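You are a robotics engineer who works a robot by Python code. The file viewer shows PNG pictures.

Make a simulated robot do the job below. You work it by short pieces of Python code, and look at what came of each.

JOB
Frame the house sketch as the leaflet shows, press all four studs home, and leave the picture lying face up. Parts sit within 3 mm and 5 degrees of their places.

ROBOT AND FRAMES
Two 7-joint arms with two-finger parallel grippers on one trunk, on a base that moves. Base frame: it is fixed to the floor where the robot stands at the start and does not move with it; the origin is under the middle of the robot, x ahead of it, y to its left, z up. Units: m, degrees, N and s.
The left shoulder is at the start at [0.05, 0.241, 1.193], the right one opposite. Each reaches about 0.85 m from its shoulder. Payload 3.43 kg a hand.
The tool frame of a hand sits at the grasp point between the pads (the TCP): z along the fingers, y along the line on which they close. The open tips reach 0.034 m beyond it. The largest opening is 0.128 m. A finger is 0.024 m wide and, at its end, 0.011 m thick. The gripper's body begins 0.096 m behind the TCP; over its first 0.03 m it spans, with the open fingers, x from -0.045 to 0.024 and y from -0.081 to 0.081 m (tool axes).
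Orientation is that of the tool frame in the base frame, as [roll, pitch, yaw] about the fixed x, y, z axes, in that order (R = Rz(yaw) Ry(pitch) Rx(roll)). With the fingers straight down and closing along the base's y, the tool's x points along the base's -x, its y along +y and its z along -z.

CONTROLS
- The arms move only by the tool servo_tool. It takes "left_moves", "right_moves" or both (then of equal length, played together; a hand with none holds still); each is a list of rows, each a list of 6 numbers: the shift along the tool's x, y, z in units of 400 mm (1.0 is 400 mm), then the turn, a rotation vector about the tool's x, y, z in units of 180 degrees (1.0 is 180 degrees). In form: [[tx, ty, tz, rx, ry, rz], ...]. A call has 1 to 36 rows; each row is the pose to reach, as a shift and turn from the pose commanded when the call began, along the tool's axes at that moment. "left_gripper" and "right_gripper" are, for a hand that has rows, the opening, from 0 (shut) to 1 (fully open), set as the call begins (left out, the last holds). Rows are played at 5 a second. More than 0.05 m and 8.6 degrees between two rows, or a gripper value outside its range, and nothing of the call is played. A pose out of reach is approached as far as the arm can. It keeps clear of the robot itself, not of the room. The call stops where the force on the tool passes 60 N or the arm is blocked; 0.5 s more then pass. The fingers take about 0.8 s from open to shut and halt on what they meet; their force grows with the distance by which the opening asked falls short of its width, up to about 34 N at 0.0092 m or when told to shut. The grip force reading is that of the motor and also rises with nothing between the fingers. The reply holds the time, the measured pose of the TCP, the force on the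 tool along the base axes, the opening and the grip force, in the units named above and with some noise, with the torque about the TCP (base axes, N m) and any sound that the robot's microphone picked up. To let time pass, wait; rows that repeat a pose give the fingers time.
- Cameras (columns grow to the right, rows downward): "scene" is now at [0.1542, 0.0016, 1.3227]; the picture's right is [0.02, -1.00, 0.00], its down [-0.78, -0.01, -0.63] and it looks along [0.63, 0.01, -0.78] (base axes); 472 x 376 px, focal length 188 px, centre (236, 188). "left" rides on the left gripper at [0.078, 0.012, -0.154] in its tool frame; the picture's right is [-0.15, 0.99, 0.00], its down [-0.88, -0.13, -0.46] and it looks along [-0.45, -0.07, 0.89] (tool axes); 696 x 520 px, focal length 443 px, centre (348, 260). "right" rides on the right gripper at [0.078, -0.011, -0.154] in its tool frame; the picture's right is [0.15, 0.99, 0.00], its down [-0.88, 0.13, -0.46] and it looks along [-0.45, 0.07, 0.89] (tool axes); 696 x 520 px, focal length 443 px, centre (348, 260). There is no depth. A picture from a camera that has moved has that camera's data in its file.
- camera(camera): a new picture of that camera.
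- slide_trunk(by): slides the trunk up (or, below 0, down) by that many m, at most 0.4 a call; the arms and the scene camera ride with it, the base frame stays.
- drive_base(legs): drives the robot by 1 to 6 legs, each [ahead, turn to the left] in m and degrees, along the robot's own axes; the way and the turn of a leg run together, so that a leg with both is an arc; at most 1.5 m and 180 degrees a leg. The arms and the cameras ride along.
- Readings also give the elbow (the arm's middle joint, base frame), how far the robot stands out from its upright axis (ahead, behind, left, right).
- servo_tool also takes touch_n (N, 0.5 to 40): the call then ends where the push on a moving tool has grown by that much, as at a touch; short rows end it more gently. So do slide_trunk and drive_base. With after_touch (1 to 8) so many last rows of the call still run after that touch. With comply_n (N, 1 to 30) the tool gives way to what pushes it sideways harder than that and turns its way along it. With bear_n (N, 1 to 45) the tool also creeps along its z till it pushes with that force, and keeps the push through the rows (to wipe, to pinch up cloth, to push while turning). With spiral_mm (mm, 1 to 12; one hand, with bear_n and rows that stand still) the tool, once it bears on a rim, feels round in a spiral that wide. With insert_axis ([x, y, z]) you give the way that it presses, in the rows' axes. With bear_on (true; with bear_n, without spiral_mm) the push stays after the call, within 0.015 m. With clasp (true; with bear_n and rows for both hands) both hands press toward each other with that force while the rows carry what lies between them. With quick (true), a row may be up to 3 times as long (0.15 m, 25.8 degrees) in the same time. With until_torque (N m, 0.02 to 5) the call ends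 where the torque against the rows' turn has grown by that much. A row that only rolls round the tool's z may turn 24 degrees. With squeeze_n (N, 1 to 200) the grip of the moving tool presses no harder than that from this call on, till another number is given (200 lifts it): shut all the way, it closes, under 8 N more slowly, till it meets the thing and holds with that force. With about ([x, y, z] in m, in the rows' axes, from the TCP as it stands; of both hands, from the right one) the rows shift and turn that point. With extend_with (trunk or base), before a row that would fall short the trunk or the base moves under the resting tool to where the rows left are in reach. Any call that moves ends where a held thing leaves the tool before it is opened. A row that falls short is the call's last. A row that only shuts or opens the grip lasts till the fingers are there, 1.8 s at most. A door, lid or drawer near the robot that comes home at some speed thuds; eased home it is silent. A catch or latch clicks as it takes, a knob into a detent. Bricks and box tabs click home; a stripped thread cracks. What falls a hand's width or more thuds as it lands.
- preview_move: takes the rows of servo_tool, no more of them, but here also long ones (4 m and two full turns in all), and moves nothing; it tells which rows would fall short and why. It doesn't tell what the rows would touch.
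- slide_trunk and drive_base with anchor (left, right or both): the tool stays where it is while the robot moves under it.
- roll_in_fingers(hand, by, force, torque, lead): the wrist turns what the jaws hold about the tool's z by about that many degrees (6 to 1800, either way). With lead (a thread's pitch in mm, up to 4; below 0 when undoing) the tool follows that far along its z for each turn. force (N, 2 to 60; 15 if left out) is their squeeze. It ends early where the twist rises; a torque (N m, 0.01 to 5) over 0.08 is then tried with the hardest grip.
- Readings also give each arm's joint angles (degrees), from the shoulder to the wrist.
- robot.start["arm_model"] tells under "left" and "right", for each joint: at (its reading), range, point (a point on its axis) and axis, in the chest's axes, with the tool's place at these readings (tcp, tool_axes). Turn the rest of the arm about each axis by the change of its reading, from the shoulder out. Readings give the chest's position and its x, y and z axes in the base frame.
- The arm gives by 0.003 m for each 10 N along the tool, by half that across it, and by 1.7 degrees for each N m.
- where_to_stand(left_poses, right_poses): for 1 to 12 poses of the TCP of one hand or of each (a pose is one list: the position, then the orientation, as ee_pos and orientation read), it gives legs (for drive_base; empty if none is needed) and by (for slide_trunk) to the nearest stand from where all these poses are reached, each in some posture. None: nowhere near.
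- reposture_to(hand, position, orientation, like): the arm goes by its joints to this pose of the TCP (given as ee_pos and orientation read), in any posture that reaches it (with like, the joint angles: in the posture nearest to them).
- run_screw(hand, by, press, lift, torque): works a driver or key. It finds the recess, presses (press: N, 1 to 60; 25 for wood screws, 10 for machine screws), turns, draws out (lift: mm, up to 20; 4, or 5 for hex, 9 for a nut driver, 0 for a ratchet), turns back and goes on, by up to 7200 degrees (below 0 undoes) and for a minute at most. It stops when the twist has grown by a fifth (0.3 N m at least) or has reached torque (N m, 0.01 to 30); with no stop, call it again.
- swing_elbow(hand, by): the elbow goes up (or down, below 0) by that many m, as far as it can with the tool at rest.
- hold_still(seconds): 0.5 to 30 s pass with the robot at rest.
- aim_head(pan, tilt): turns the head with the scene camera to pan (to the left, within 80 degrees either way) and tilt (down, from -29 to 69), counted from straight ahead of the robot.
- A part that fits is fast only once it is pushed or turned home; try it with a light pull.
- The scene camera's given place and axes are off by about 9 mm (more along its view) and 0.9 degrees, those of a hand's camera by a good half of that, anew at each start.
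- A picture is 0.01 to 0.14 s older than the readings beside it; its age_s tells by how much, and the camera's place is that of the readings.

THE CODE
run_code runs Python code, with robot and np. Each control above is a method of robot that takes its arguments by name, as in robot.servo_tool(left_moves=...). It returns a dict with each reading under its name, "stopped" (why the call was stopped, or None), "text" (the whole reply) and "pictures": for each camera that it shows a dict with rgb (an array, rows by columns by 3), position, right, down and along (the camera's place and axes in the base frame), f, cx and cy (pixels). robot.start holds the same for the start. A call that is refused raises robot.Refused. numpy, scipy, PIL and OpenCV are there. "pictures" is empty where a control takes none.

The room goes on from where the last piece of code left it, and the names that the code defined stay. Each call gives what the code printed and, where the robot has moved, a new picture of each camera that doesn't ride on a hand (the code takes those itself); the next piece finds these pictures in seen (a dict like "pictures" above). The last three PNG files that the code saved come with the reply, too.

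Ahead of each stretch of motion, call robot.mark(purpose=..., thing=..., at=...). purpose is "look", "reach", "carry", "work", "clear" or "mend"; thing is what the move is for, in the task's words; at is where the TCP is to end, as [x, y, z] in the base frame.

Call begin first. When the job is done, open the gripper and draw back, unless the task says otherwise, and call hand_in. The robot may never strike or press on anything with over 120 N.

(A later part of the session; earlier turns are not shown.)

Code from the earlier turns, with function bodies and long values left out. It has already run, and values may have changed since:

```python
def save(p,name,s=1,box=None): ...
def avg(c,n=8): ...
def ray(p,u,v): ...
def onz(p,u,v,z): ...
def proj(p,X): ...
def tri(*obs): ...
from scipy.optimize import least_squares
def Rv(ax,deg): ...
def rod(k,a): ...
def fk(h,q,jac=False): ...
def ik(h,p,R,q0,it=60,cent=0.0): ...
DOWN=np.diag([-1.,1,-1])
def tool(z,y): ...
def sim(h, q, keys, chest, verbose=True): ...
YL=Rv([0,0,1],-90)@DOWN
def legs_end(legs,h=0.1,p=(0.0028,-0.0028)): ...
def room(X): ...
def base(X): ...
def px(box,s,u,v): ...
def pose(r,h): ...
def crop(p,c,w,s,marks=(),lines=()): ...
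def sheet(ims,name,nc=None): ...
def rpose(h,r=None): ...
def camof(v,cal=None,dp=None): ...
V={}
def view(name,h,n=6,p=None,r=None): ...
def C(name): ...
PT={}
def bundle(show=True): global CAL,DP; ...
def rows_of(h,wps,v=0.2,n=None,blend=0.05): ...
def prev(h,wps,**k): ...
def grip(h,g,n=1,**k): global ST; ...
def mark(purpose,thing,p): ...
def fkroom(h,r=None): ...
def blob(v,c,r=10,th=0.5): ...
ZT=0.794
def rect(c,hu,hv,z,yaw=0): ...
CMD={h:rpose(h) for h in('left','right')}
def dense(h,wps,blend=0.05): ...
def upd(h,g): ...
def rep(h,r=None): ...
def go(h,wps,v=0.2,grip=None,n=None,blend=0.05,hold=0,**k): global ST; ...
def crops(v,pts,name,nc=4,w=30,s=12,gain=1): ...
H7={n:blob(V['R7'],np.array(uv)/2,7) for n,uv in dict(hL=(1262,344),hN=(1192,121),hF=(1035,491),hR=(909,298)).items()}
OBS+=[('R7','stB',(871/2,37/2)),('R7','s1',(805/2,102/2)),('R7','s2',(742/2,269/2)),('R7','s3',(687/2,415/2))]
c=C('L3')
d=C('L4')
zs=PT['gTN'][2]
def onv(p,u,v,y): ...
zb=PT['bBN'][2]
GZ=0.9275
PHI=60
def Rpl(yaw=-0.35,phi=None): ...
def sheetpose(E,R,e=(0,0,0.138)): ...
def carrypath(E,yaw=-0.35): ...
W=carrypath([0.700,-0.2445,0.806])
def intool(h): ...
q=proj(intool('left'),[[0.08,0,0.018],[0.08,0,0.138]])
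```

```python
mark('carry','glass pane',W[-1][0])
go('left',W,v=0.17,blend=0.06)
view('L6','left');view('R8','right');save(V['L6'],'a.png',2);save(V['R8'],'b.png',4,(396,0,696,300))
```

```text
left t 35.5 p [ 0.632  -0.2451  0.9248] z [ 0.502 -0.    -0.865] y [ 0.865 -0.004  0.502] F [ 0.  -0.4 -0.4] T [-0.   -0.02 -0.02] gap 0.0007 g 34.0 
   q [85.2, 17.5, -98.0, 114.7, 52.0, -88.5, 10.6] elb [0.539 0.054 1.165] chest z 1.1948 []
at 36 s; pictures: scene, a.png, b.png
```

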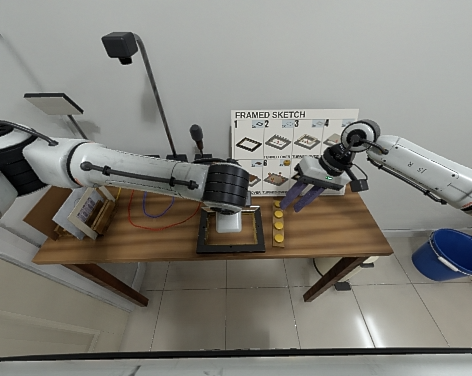

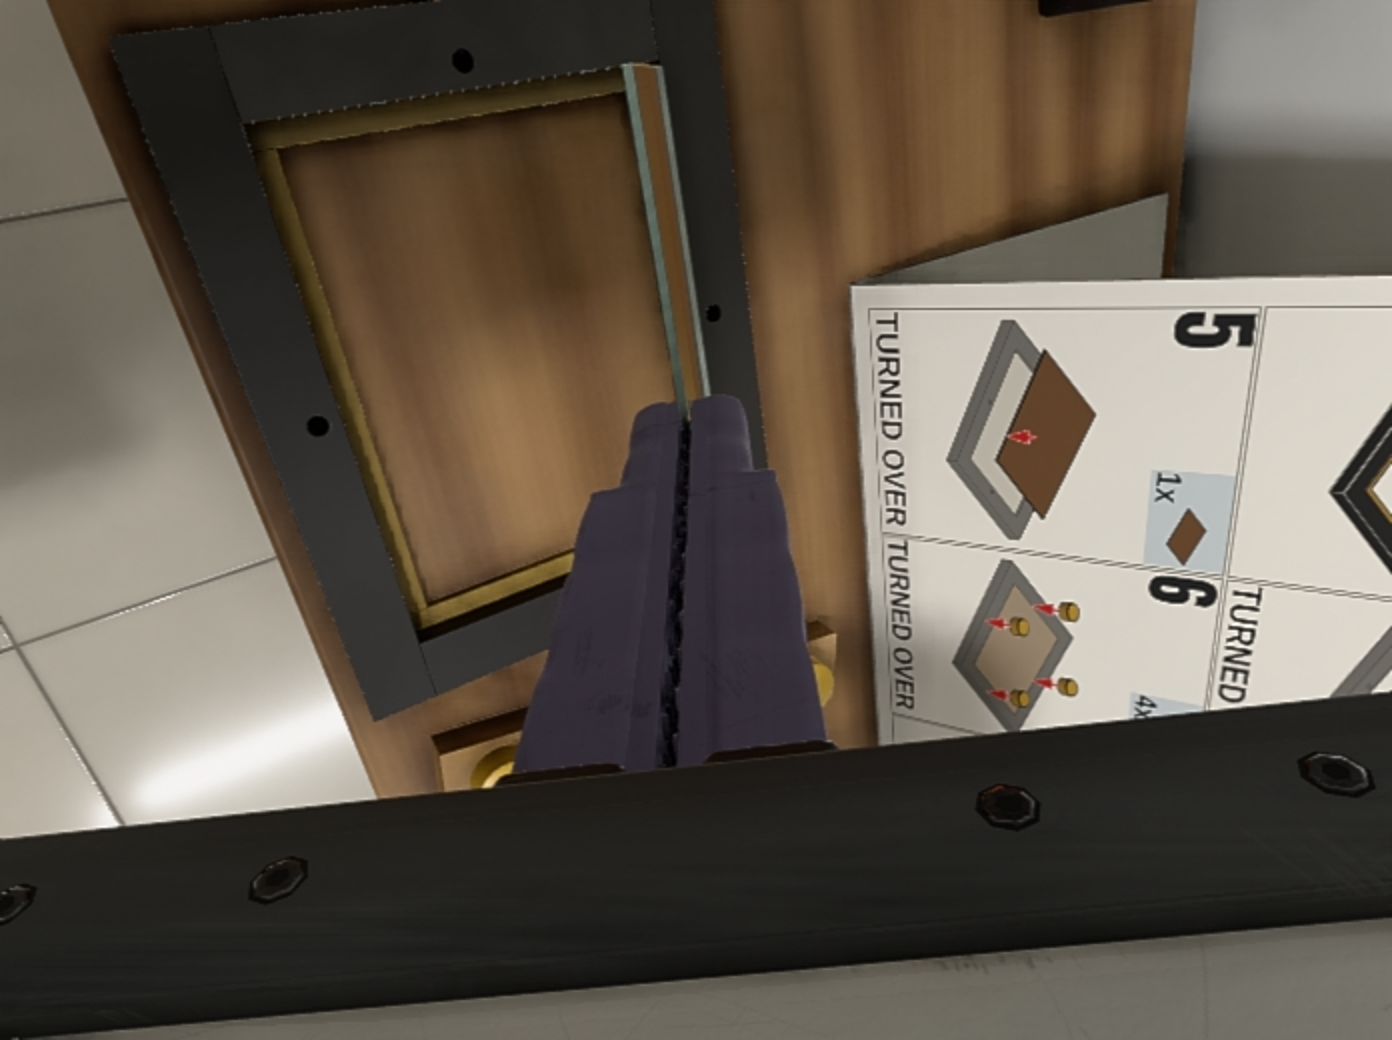

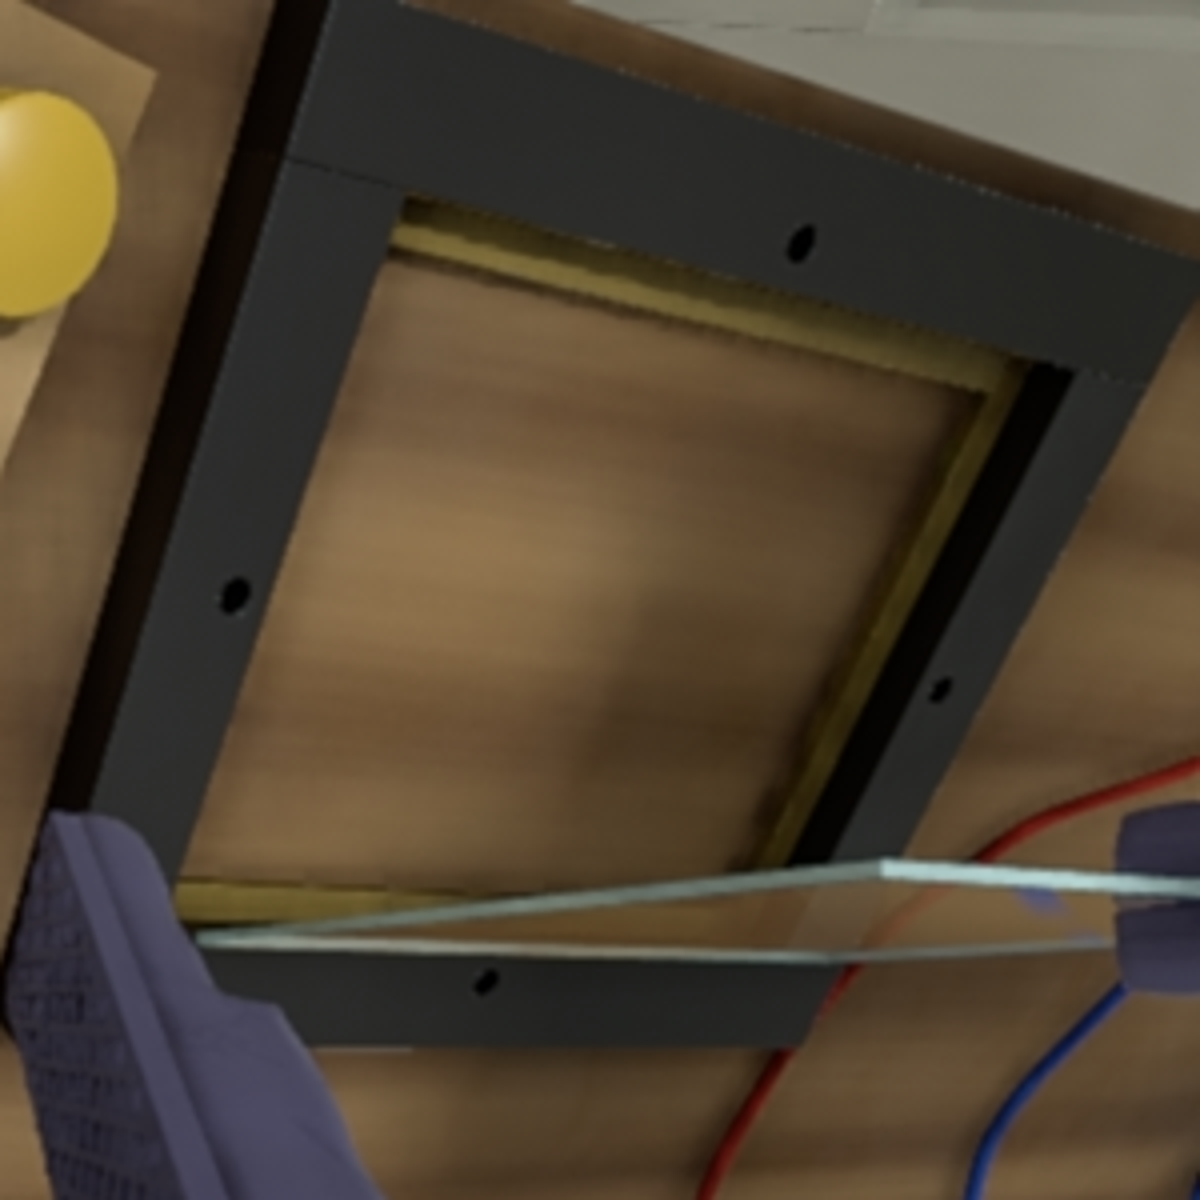

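```python
from scipy.ndimage import map_coordinates,gaussian_filter1d
HOLE=dict(hL=(0,0.0873),hR=(0,-0.0873),hN=(-0.0675,0),hF=(0.0675,0))
FR=np.array([0.6464,-0.2445,-0.35])
def fpt(F,a,b,z=None): return np.r_[F[:2],ZT if z is None else z]+Rv([0,0,1],F[2])@[a,b,0]
def finv(F,X): return (np.asarray(X)-np.r_[F[:2],ZT])@Rv([0,0,1],F[2])
def fitframe(vn,F0,holes,freez=False):
    c=C(vn);ob={n:blob(V[vn],proj(c,fpt(F0,*HOLE[n])),10) for n in holes}
    ob={n:blob(V[vn],ob[n],9) for n in holes}
    f=lambda x:np.concatenate([proj(c,fpt(x,*HOLE[n],z=x[3] if freez else ZT))-ob[n] for n in holes])
    s=least_squares(f,np.r_[F0,ZT] if freez else F0);print(vn,'frame',s.x,'res',s.fun.round(2));return s.x[:3],ob
def profile(vn,F,a0,a1,nrm,w=0.004,z=None):
    c=C(vn);s=np.linspace(-w,w,81);t=np.linspace(0,1,80)
    A=np.array([[fpt(F,*(np.array(a0)+(np.array(a1)-a0)*k+np.array(nrm)*j),z=z) for j in (-w,w)] for k in t])
    X=A[:,:1]+(A[:,1:]-A[:,:1])*np.linspace(0,1,81)[None,:,None]
    q=proj(c,X)-0.5;im=V[vn]['rgb'].astype(float)
    return s,np.stack([map_coordinates(im[...,k],[q[...,1],q[...,0]],order=1).mean(0) for k in range(3)],-1)
def edge(vn,F,a0,a1,nrm,w=0.003,z=None):
    s,P=profile(vn,F,a0,a1,nrm,w,z);out=[]
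    for sig in(P.mean(1),P[:,0]-P[:,2]):
        g=np.abs(np.gradient(gaussian_filter1d(sig,2)));k=g.argmax();m=(g>0.5*g[k])&(np.abs(s-s[k])<0.001);out.append((g[m]*s[m]).sum()/g[m].sum())
    return np.dot(a0,nrm)+np.array(out)
fitframe('L6',FR,['hL','hN','hF'],True);FL,ob=fitframe('L6',FR,['hL','hN','hF'])
fitframe('R7',FR,HOLE,True);FR,_=fitframe('R7',FR,HOLE)
print('L6 left in',edge('L6',FL,(-.05,.0805),(.04,.0805),(0,1)),'near in',edge('L6',FL,(-.0605,-.07),(-.0605,.07),(-1,0)),'right in',edge('L6',FL,(-.055,-.0805),(0.0,-.0805),(0,-1),0.002),'near out',edge('L6',FL,(-.0825,-.07),(-.0825,.07),(-1,0),0.0015),'far out',edge('L6',FL,(.0825,-.03),(.0825,.07),(1,0)))
print('R7 right in',edge('R7',FR,(-.05,-.0805),(.04,-.0805),(0,-1)),'left in',edge('R7',FR,(-.05,.0805),(.04,.0805),(0,1)),'near in',edge('R7',FR,(-.0605,-.07),(-.0605,.07),(-1,0),0.002),'far in',edge('R7',FR,(.0605,-.06),(.0605,.07),(1,0),0.002))
Fa,_=fitframe('R2',np.array([0.6553,-0.598,0]),['hL','hN','hF'])
print('R2 right in',edge('R2',Fa,(-.02,-.0805),(.04,-.0805),(0,-1)),'left in',edge('R2',Fa,(-.05,.0805),(.04,.0805),(0,1)),'near in',edge('R2',Fa,(-.0605,-.07),(-.0605,.07),(-1,0),0.002),'far in',edge('R2',Fa,(.0605,-.06),(.0605,.01),(1,0),0.002))
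q=proj(intool('left'),[[0.08,0,0.018],[0.08,0,0.138]]);crops('L6',list(q)+[proj(C('L6'),fpt(FL,0.02,0.0805))],'a.png',3,s=16,gain=1.5)
```

```text
L6 frame [ 0.6463 -0.2434 -0.4734  0.7947] res [-0.11  0.11 -0.04 -0.13  0.19  0.01]
L6 frame [ 0.6464 -0.2435 -0.4733] res [-0.13  0.35  0.13 -0.38 -0.1  -0.07]
R7 frame [ 0.6464 -0.2447 -0.3235  0.7937] res [-0.08 -0.05 -0.   -0.02  0.02 -0.    0.05  0.08]
R7 frame [ 0.6463 -0.245  -0.3288] res [ 0.02  0.   -0.11 -0.01  0.11 -0.1   0.03  0.21]
L6 left in [0.0801 0.0801] near in [0.0579 0.0604] right in [0.0807 0.0805] near out [0.0821 0.0826] far out [0.0821 0.0824]
R7 right in [0.0803 0.0804] left in [0.08 0.08] near in [0.0598 0.0604] far in [0.0605 0.06  ]
R2 frame [ 0.6556 -0.5981 -0.1145] res [-0.31 -0.    0.07  0.22  0.25 -0.44]
R2 right in [0.0807 0.0805] left in [0.0802 0.0803] near in [0.0607 0.0604] far in [0.0606 0.0604]
L6 [(312.0, 30.9), (329.4, 32.8), (267.7, 39.3)]
at 36 s; pictures: a.png
```

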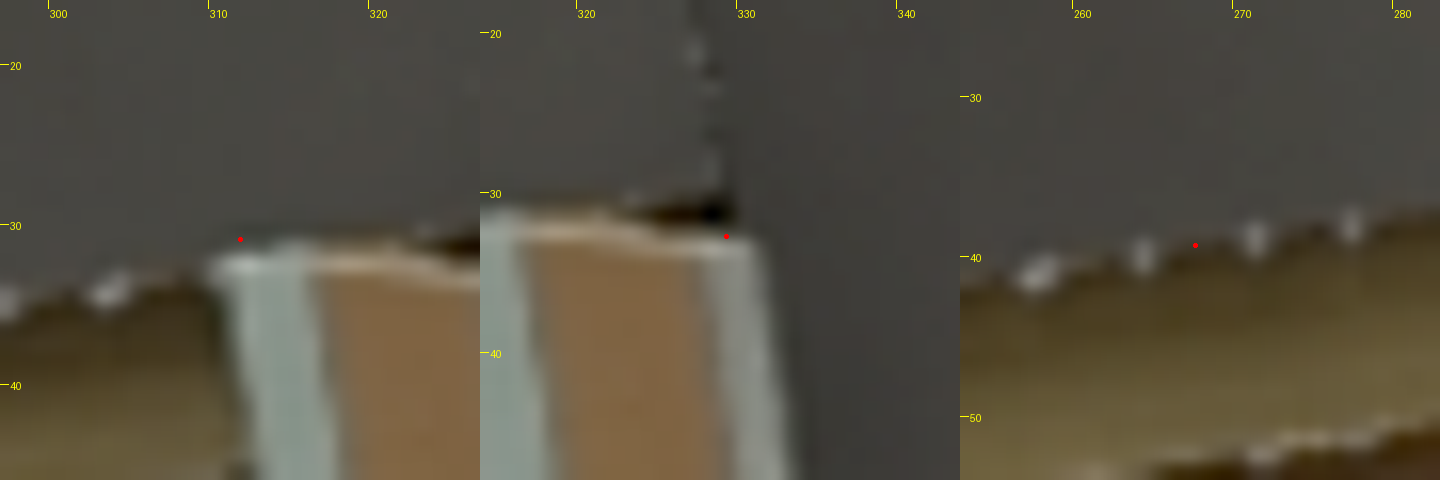

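```python
def toolpt(h,uv,z):
    o,d=ray(intool(h),*uv);return o+d*(z-o[2])/d[2]
SC=toolpt('left',(330,32.9),0.138);print('corner in tool',SC)
def rel(h,ds,Rn=None,**k):
    p,R=CMD[h];ds=np.atleast_2d(ds)
    return go(h,[(p+d,R if Rn is None else Rn@R) for d in ds],**k)
def state(vn,holes=('hL','hN','hF')):
    global FL
    FL,_=fitframe(vn,FL,holes);v=V[vn]
    e=edge(vn,FL,(0.012,.0803),(.042,.0803),(0,1),0.002)
    A=finv(FL,v['t']+v['R']@SC);B=finv(FL,v['t']+v['R']@(SC-[0.16,0,0]))
    print('left wall',e,'corner L',A*1000,'corner R',B*1000,'gap mm',(e[1]-A[1])*1000);return A,B,e[1]-A[1]
A,B,g=state('L6')
rel('left',[0.0565-A[0],g-0.00045,0.002-A[2]],v=0.03,hold=1)
view('L7','left');A,B,g=state('L7')
```

```text
corner in tool [0.0799 0.0004 0.138 ]
L6 frame [ 0.6464 -0.2435 -0.4733] res [-0.13  0.35  0.13 -0.38 -0.1  -0.07]
left wall [0.08 0.08] corner L [54.7344 78.6675 11.7257] corner R [ 55.4977 -81.3304  11.4465] gap mm 1.360936517308814
left t 36.3 p [ 0.6352 -0.2428  0.9146] z [ 0.503 -0.002 -0.864] y [ 0.864 -0.001  0.503] F [-0.1  0.  -0.2] T [ 0.03  0.05 -0.02] gap 0.0007 g 33.5 
   q [84.7, 17.8, -99.2, 114.3, 51.0, -87.2, 10.8] elb [0.538 0.052 1.165] chest z 1.195 []
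L7 frame [ 0.6479 -0.243  -0.4013] res [-0.04 -0.04 -0.19  0.07  0.36  0.02]
left wall [0.0799 0.0797] corner L [56.6254 80.1375  1.3683] corner R [ 57.4669 -79.86     1.6476] gap mm -0.3922422980333351
at 36 s; pictures: scene
```

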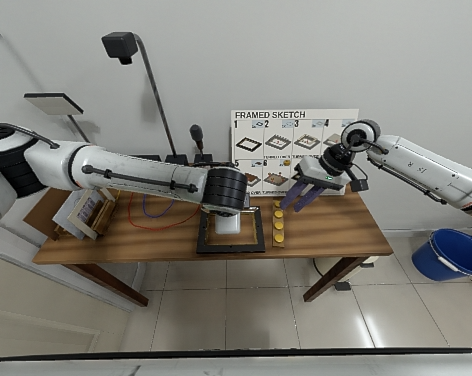

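```python
view('R9','right');fitframe('R9',FR,HOLE)
def look2(l,r,name='a.png'):
    def G(v):return dict(rgb=np.clip(255*(V[v]['rgb']/255.)**(1/1.5),0,255).astype(np.uint8))
    sheet([crop(G(l),(322,32),40,12),crop(G(r),proj(C(r),fpt(FR,.058,-.076)),40,12),crop(G(r),proj(C(r),fpt(FR,.058,.08)),40,12)],name)
look2('L7','R9')
```

```text
R9 frame [ 0.6462 -0.245  -0.3863] res [ 0.1   0.04 -0.07  0.05  0.14 -0.22 -0.09  0.29]
at 36 s; pictures: a.png
```

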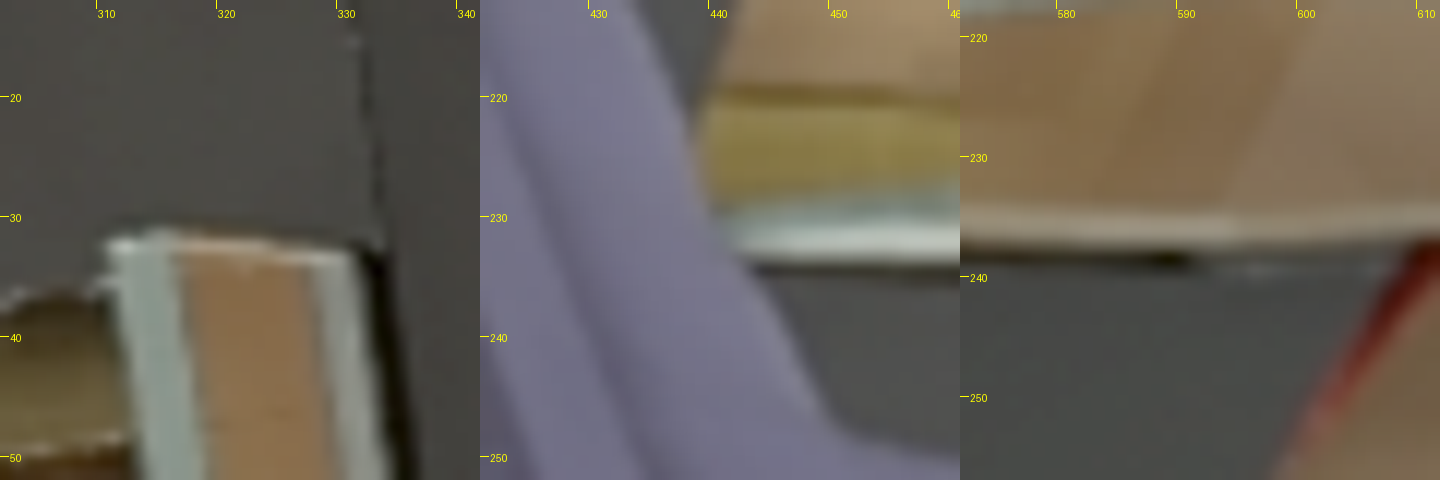

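```python
rel('left',[[-0.0005,-0.0007,0],[-0.0005,-0.0007,-0.012]],n=10,blend=0.0005,touch_n=2)
view('L8','left');A,B,g=state('L8');view('R10','right');fitframe('R10',FR,HOLE);look2('L8','R10')
```

```text
left t 38.5 p [ 0.6349 -0.2438  0.9058] z [ 0.505 -0.001 -0.863] y [ 0.863 -0.002  0.505] F [-0.5 -0.3  1.5] T [-0.06 -0.03 -0.04] gap 0.0007 g 33.9 
   q [83.6, 17.5, -100.2, 113.7, 49.5, -86.6, 11.2] elb [0.54  0.052 1.157] chest z 1.195 []
L8 frame [ 0.6484 -0.2433 -0.3657] res [-0.11  0.58  0.4  -0.63 -0.63 -0.17]
left wall [0.08 0.08] corner L [56.112  79.6991 -7.1705] corner R [ 56.854  -80.2992  -7.1705] gap mm 0.315789702462696
R10 frame [ 0.6464 -0.2449 -0.3706] res [ 0.03 -0.03 -0.13  0.03  0.21 -0.11 -0.05  0.22]
at 39 s; pictures: scene, a.png
```

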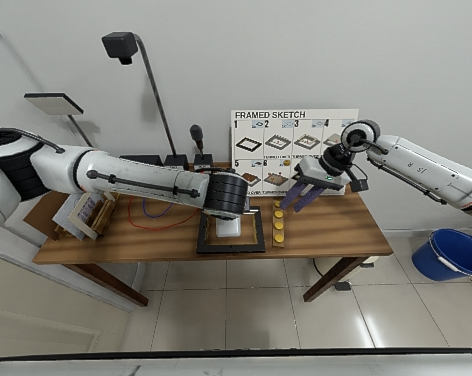

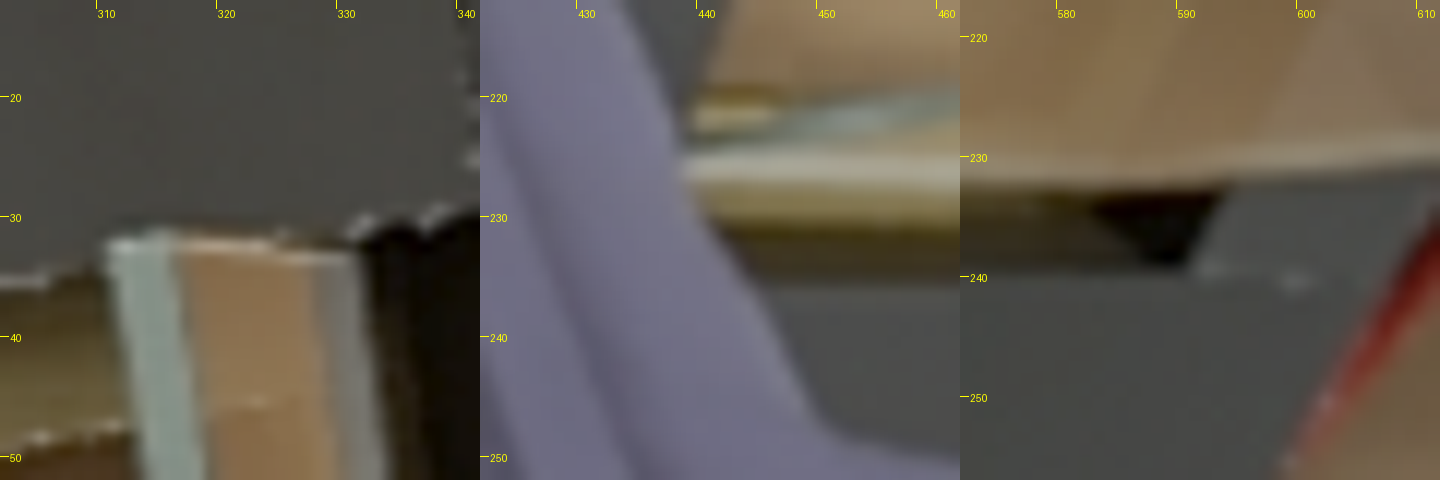

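```python
rel('left',[0.0035,0,0.0015],n=3)
view('L9','left',3);A,B,g=state('L9')
def arc(zf,t,gap=0.032,push=0.001,zc=0.019,zend=0.0215):
    R=CMD['left'][1];L=0.12
    th0=np.radians(PHI)-np.arcsin((gap-t)/2/L);th1=np.arcsin((ZT+zend-zf)/L);W=[]
    for s in np.linspace(0,1,14)[1:]:
        th=th0+(th1-th0)*s
        Q=fpt(FL,0.0604-t*np.sin(th)-L*np.cos(th)+push*s,0,z=zf+L*np.sin(th))
        p=Q-R@[0,-gap/2,zc]
        p[1]=CMD['left'][0][1]+np.radians(FL[2])*(p[0]-CMD['left'][0][0])
        W.append((p,R))
    return W
W=arc(ZT-0.008,0.002);print(CMD['left'][0],[w[0] for w in W[::4]]);prev('left',W,v=0.06,blend=0.004)
```

```text
left t 39.3 p [ 0.6371 -0.2445  0.9052] z [ 0.503 -0.002 -0.864] y [ 0.864 -0.003  0.503] F [-0.3  0.3  0.5] T [-0.04  0.01 -0.01] gap 0.0007 g 34.3 
   q [83.6, 17.5, -100.1, 113.1, 49.6, -86.3, 10.7] elb [0.54  0.052 1.157] chest z 1.1949 []
L9 frame [ 0.6475 -0.2438 -0.385 ] res [-0.03  0.45  0.03 -0.36 -0.13 -0.23]
left wall [0.0799 0.08  ] corner L [59.131  79.3482 -7.8924] corner R [ 59.6475 -80.6509  -7.8924] gap mm 0.6160530313580187
[ 0.6372 -0.2441  0.9054] [array([ 0.6333, -0.2441,  0.9022]), array([ 0.6167, -0.244 ,  0.8843]), array([ 0.6042, -0.2439,  0.8633]), array([ 0.5964, -0.2438,  0.84  ])]
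every row is in reach
at 39 s; pictures: scene
```

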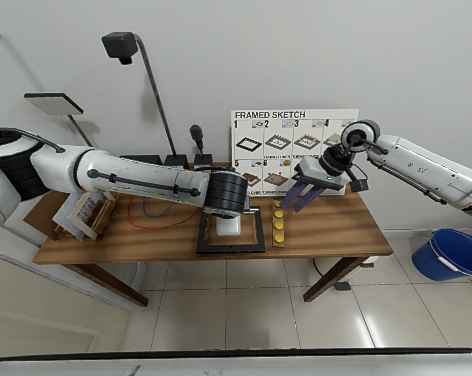

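```python
grip('left',0.032)
go('left',W,v=0.05,blend=0.004)
view('L10','left',3);view('R11','right',3);fitframe('R11',FR,['hR','hF','hL']);save(V['L10'],'a.png',2);save(V['R11'],'b.png',4,(396,0,696,300))
```

```text
left t 40.0 p [ 0.637  -0.2445  0.905 ] z [ 0.503 -0.002 -0.864] y [ 0.864 -0.003  0.503] F [-0.5 -0.3 -0.9] T [ 0.01 -0.01  0.04] gap 0.0319 g 0.0 
   q [83.6, 17.5, -100.1, 113.2, 49.6, -86.3, 10.7] elb [0.54  0.052 1.157] chest z 1.1949 []
left t 42.3 p [ 0.5946 -0.2431  0.8389] z [ 0.503 -0.002 -0.864] y [ 0.864 -0.003  0.503] F [-0.1 -0.2  1. ] T [ 0.02 -0.    0.  ] gap 0.0319 g 1.1 
   q [77.0, 15.5, -107.7, 115.3, 39.9, -85.8, 19.1] elb [0.534 0.041 1.119] chest z 1.1933 []
R11 frame [ 0.6463 -0.2449 -0.3264] res [-0.16 -0.12 -0.02  0.18  0.29  0.05]
at 42 s; pictures: scene, a.png, b.png
```

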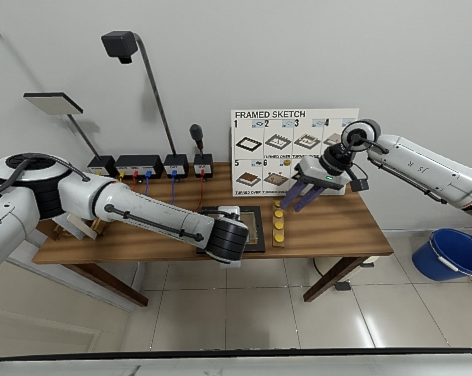

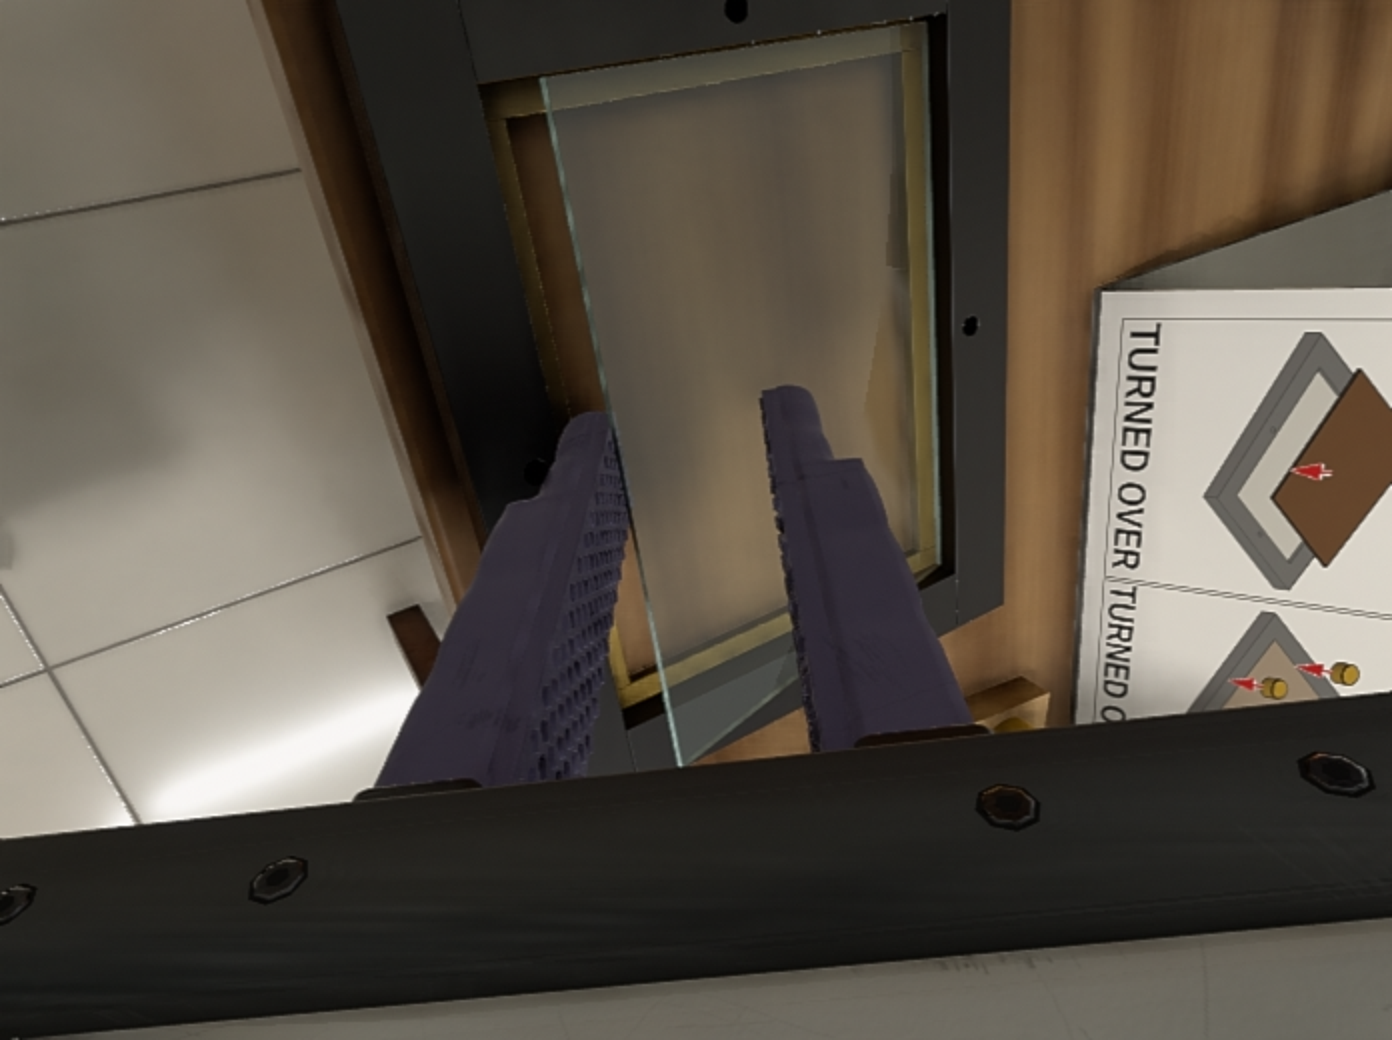

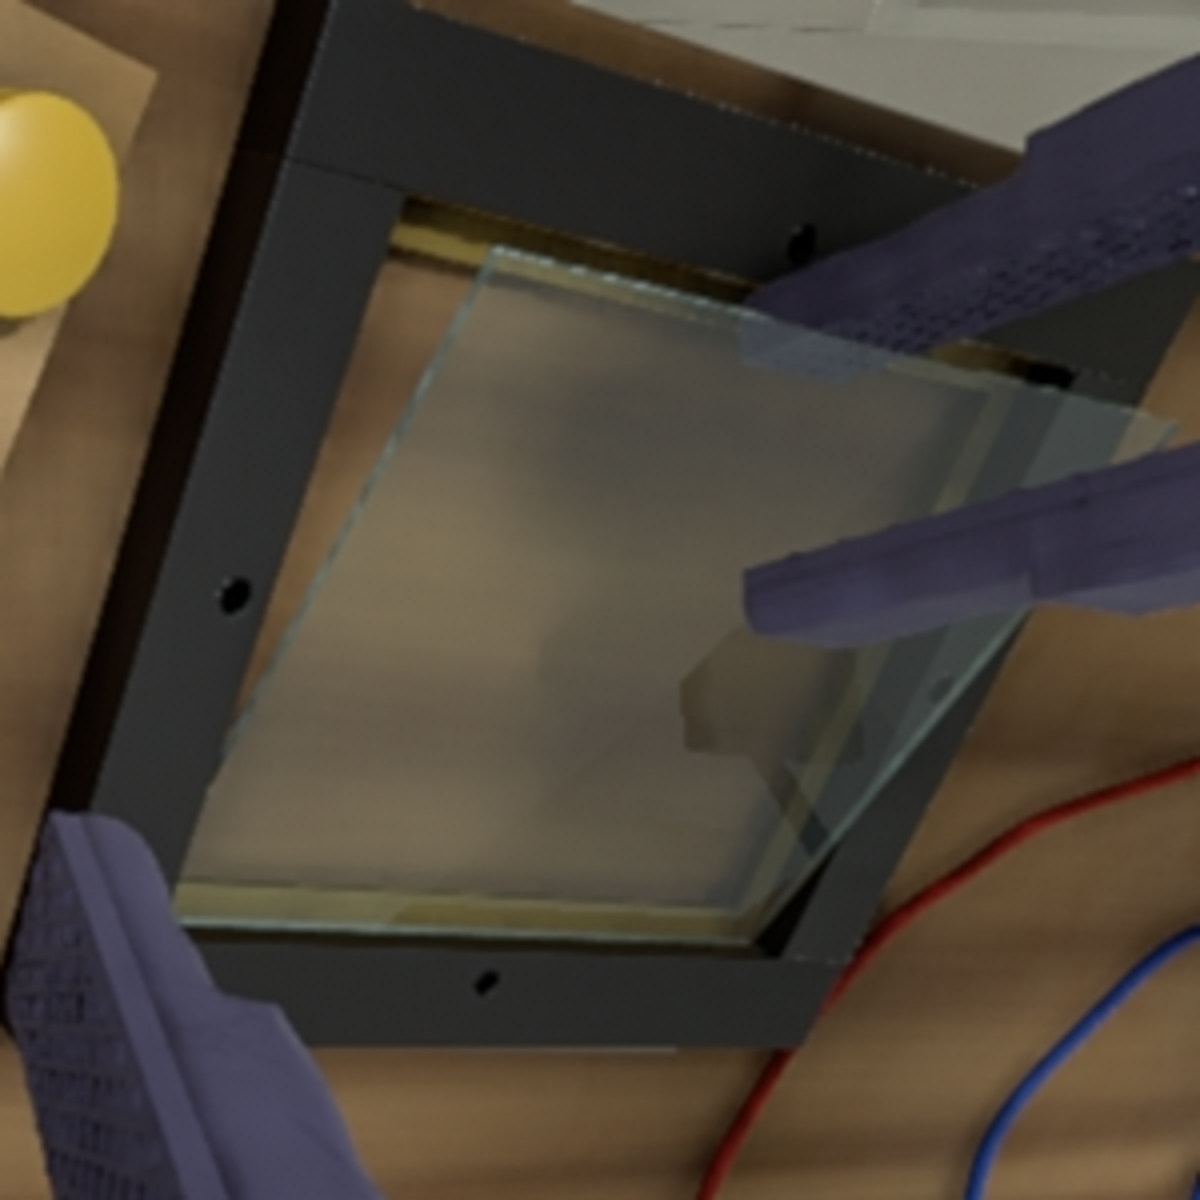

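```python
mark('clear','glass pane',CMD['left'][0]+[-0.016,0,0])
rel('left',[-0.016,0,0],n=8)
view('L11','left',3);view('R12','right',3);fitframe('R12',FR,['hR','hF','hL']);save(V['L11'],'a.png',2);save(V['R12'],'b.png',4,(396,0,696,300))
```

```text
left t 44.2 p [ 0.5813 -0.244   0.8407] z [ 0.503 -0.002 -0.864] y [ 0.864 -0.003  0.503] F [-0.2 -0.6 -0.5] T [ 0.04  0.   -0.02] gap 0.0318 g 0.0 
   q [76.4, 15.1, -108.0, 117.6, 39.2, -87.8, 21.1] elb [0.533 0.042 1.114] chest z 1.1933 []
R12 frame [ 0.6464 -0.245  -0.3771] res [-0.05 -0.12 -0.04  0.29  0.16 -0.07]
at 44 s; pictures: scene, a.png, b.png
```

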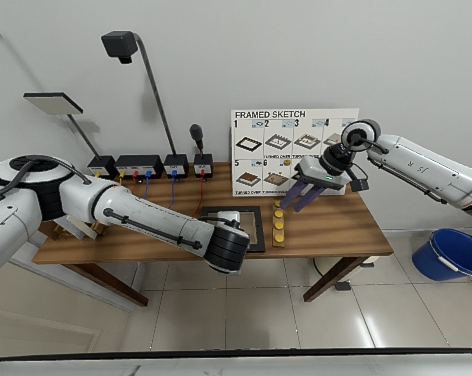

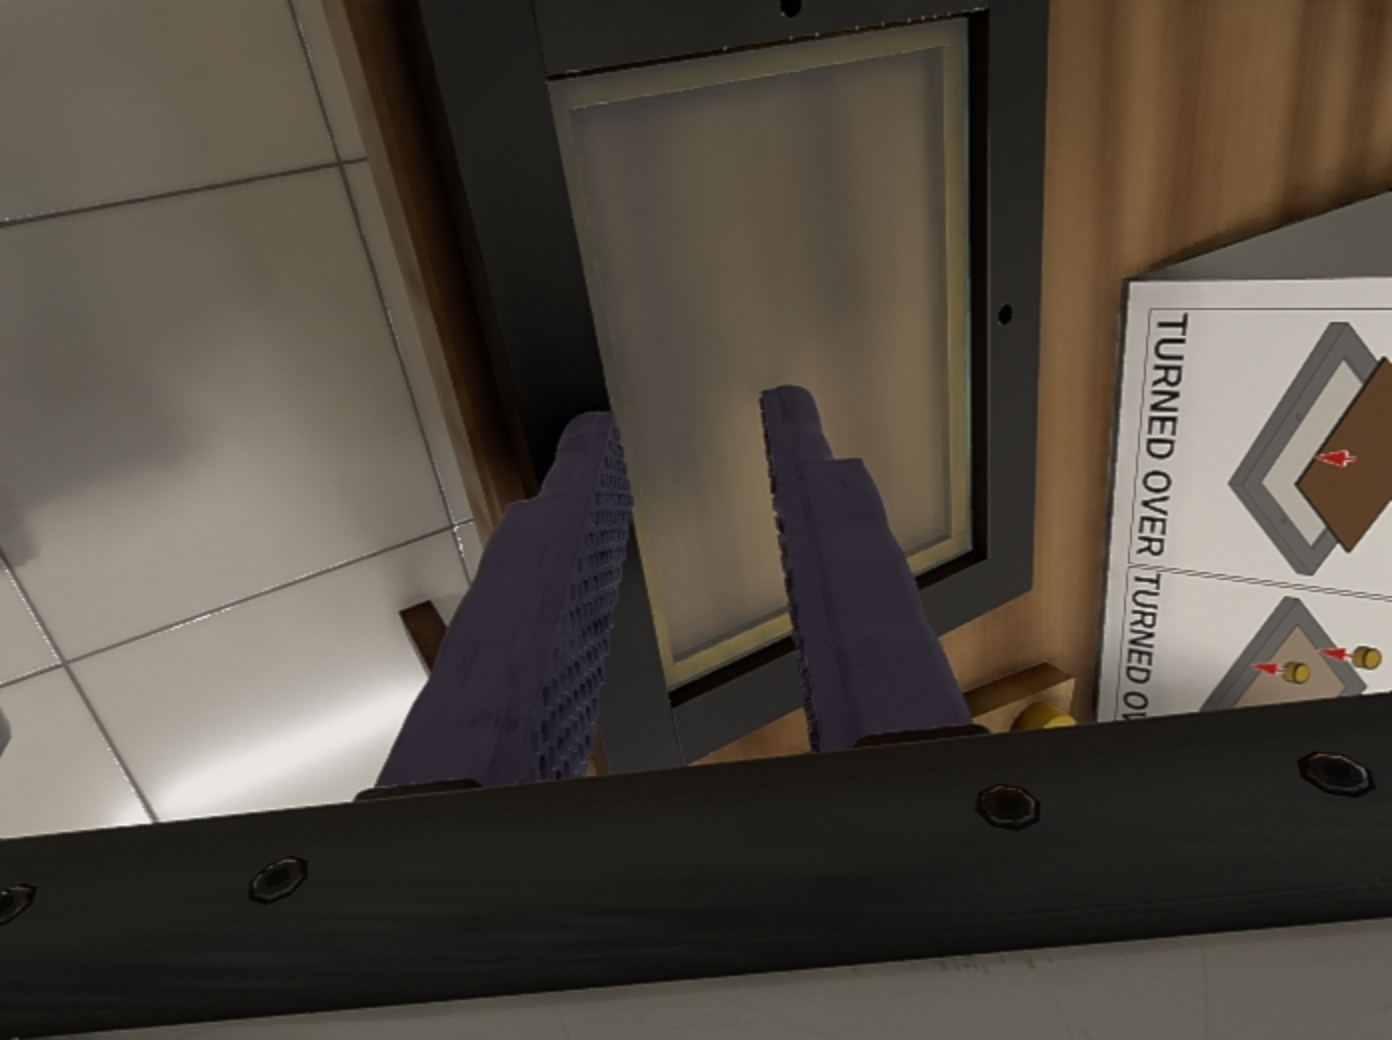

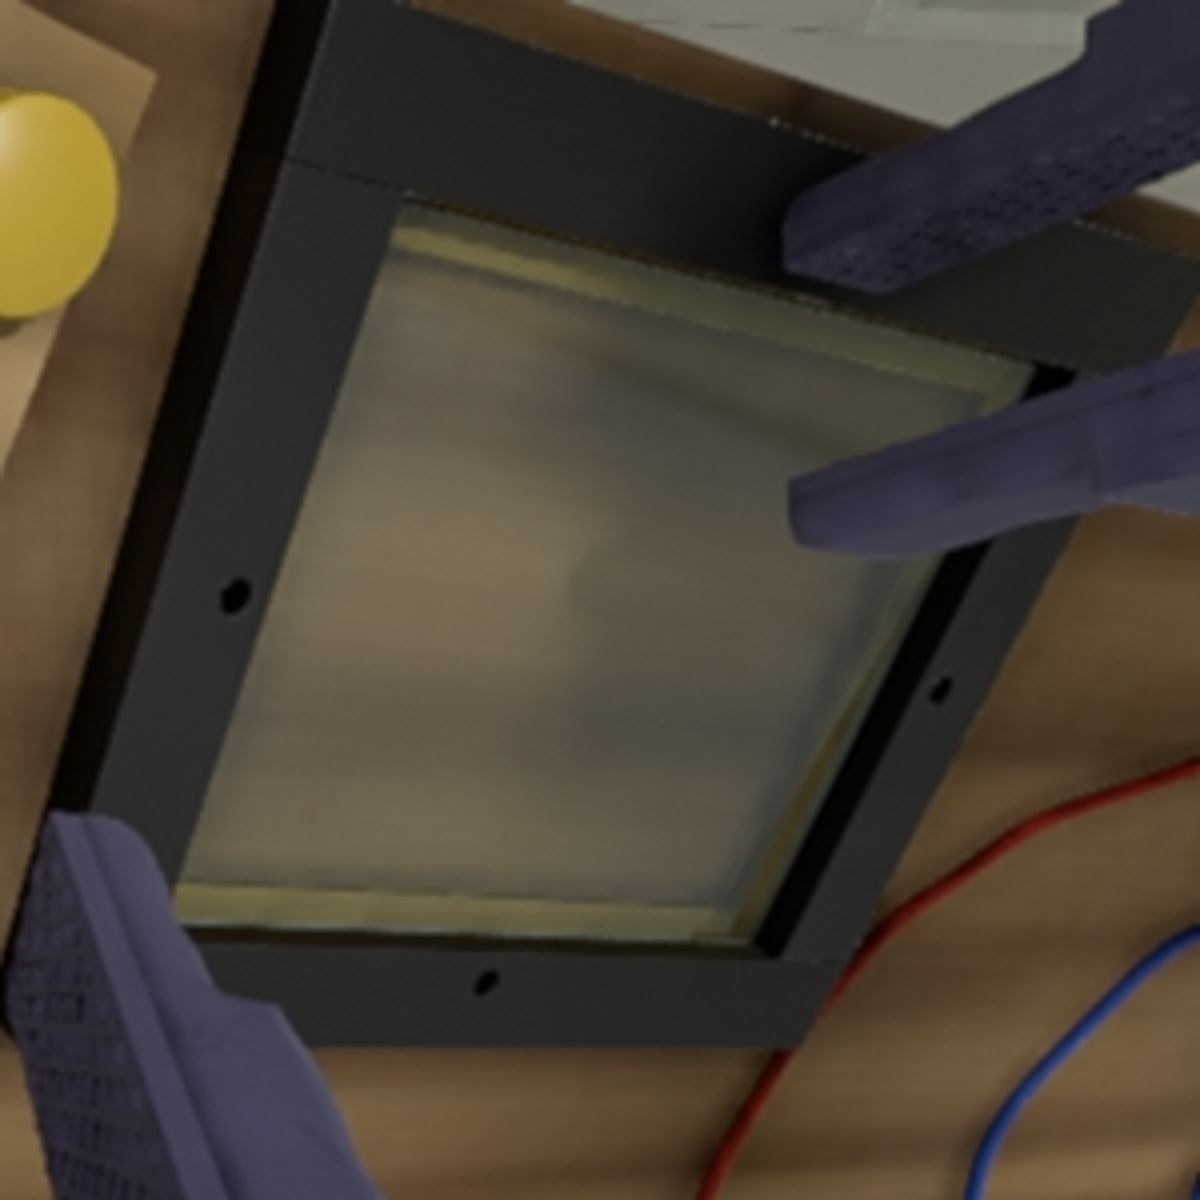

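```python
def fetch(name,vv):
    mark('reach',name,[0.6932,vv,GZ])
    p,R=CMD['left']
    go('left',[(p+[0,0.01,0.05],R),([0.68,0.08,1.01],Rv([0,0,1],-15)@DOWN),([0.6932,vv,1.0],DOWN),([0.6932,vv,0.965],DOWN)],v=0.19,blend=0.06)
    go('left',[([0.6932,vv,GZ],DOWN)],v=0.1)
fetch('mat',0.1812)
grip('left',0.0)
view('L12','left');save(V['L12'],'a.png',1.5)
q=proj(intool('left'),[[0.08,0,0.018],[0.08,0,0.138]]);crops('L12',q,'b.png',2,s=16)
```

```text
left t 48.4 p [0.6954 0.1819 0.9636] z [-0.007  0.002 -1.   ] y [0.002 1.    0.002] F [ 0.6  0.2 -0.7] T [ 0.    0.01 -0.04] gap 0.0318 g 0.0 
   q [85.3, 62.5, -82.1, 78.2, 87.1, -93.6, 16.0] elb [0.402 0.246 1.183] chest z 1.1937 []
left t 49.6 p [0.6922 0.181  0.9278] z [-0.007  0.002 -1.   ] y [0.002 1.    0.002] F [0.3 0.3 0.5] T [-0.01 -0.02  0.02] gap 0.0318 g 0.0 
   q [81.2, 62.5, -82.7, 78.4, 86.1, -89.0, 16.2] elb [0.4   0.247 1.174] chest z 1.1937 []
left t 50.4 p [0.6922 0.1815 0.9278] z [-0.005  0.002 -1.   ] y [0.002 1.    0.002] F [ 0.4 -0.7  0.6] T [-0.05  0.02  0.01] gap 0.001 g 33.9 
   q [81.2, 62.6, -82.6, 78.4, 86.1, -89.0, 16.2] elb [0.4   0.247 1.174] chest z 1.1937 []
L12 [(312.0, 30.9), (329.4, 32.8)]
at 50 s; pictures: scene, a.png, b.png
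```

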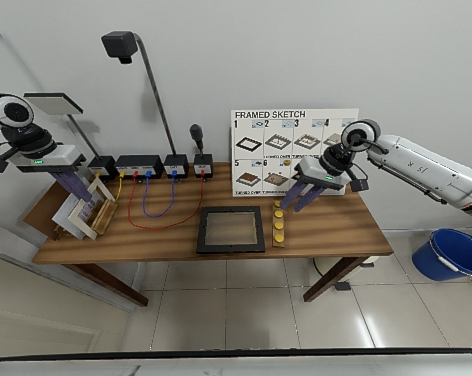

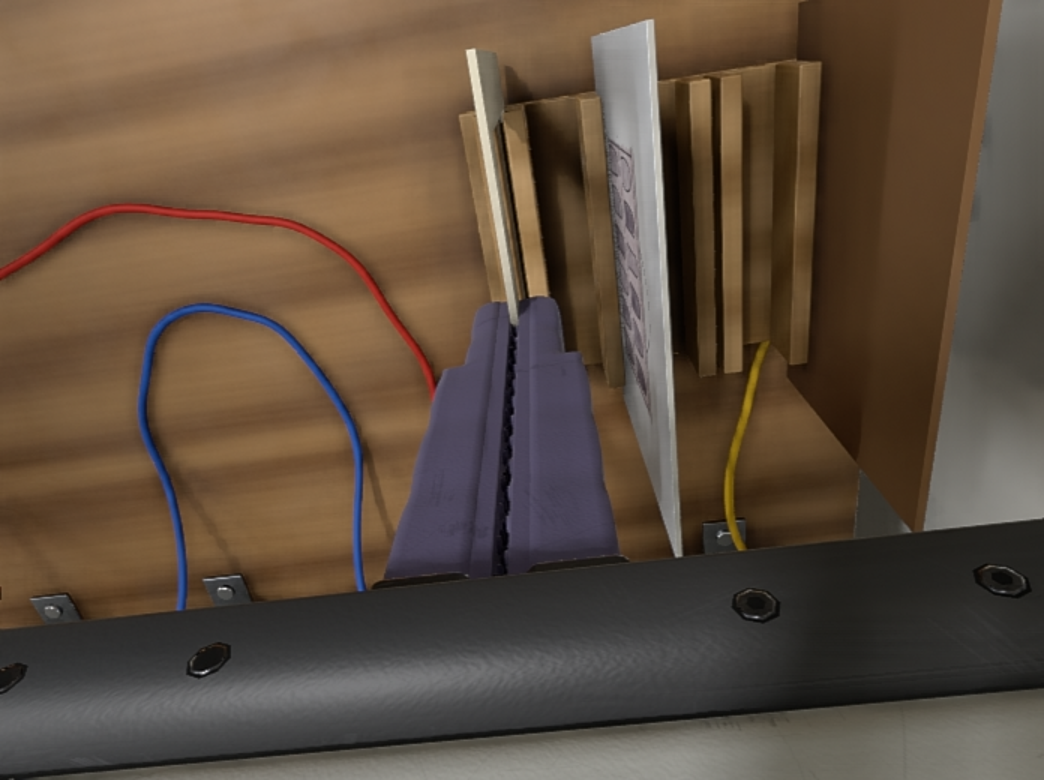

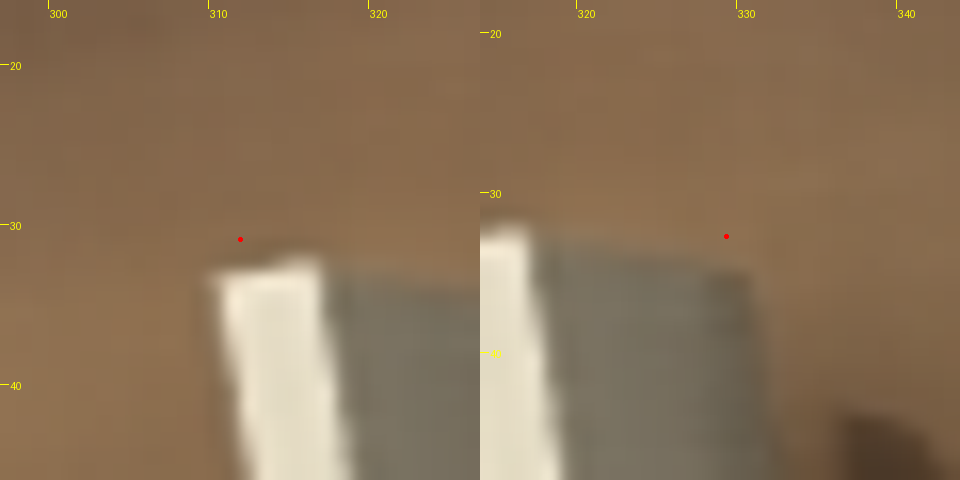

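```python
def inhand(top,bot):
    global SC,SKW
    SC=toolpt('left',bot,0.138);T=toolpt('left',top,0.018)
    SKW=np.degrees((SC[0]-T[0]-0.0002)/0.12);print('corner',SC,'skew',SKW)
def carry(name,E,yaw=-0.45):
    Rs=Rv([0,1,0],SKW);R=Rpl(yaw)@Rs.T;e=SC-Rs@[0.08,0,0];p=CMD['left'][0]
    W=[([p[0],p[1],1.08],CMD['left'][1]),([0.68,min(0.05,p[1]-0.16),1.065],Rv([0,0,1],-45)@DOWN),sheetpose(np.array(E)+[0,0.005,0.06],R,e),sheetpose(E,R,e)]
    mark('carry',name,W[-1][0]);go('left',W,v=0.17,blend=0.06,hold=1)
def state(vn,holes=('hL','hN','hF')):
    global FL
    FL,_=fitframe(vn,FL,holes);v=V[vn]
    e=edge(vn,FL,(0.012,.0803),(.042,.0803),(0,1),0.0015)
    A=finv(FL,v['t']+v['R']@SC);B=finv(FL,v['t']+v['R']@(SC-Rv([0,1,0],SKW)@[0.16,0,0]))
    print('left wall',e,'corner L',A*1000,'corner R',B*1000,'gap mm',(0.08-A[1])*1000);return A,B,0.08-A[1]
inhand((313.7,32.5),(329.3,34.8))
carry('mat',[0.7025,-0.2440,0.7995])
view('L13','left');A,B,g=state('L13');view('R13','right',3);fitframe('R13',FR,HOLE);look2('L13','R13')
```

```text
corner [ 0.079  -0.0002  0.138 ] skew -0.31853360697910676
left t 56.0 p [ 0.6357 -0.244   0.9179] z [ 0.502  0.001 -0.865] y [ 0.865 -0.005  0.502] F [-0.6 -0.3  0.4] T [-0.01  0.    0.  ] gap 0.001 g 33.7 
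   q [84.1, 17.4, -98.1, 113.9, 51.0, -88.4, 10.1] elb [0.537 0.056 1.16 ] chest z 1.1936 []
L13 frame [ 0.6473 -0.243  -0.5592] res [-0.16  0.15  0.06 -0.22  0.11  0.05]
left wall [0.0794 0.0809] corner L [56.924  78.7276  4.6741] corner R [ 57.4809 -81.2713   4.8851] gap mm 1.2723764969937157
R13 frame [ 0.6465 -0.245  -0.3872] res [ 0.13 -0.07 -0.11  0.04  0.22 -0.08 -0.18  0.23]
at 56 s; pictures: scene, a.png
```

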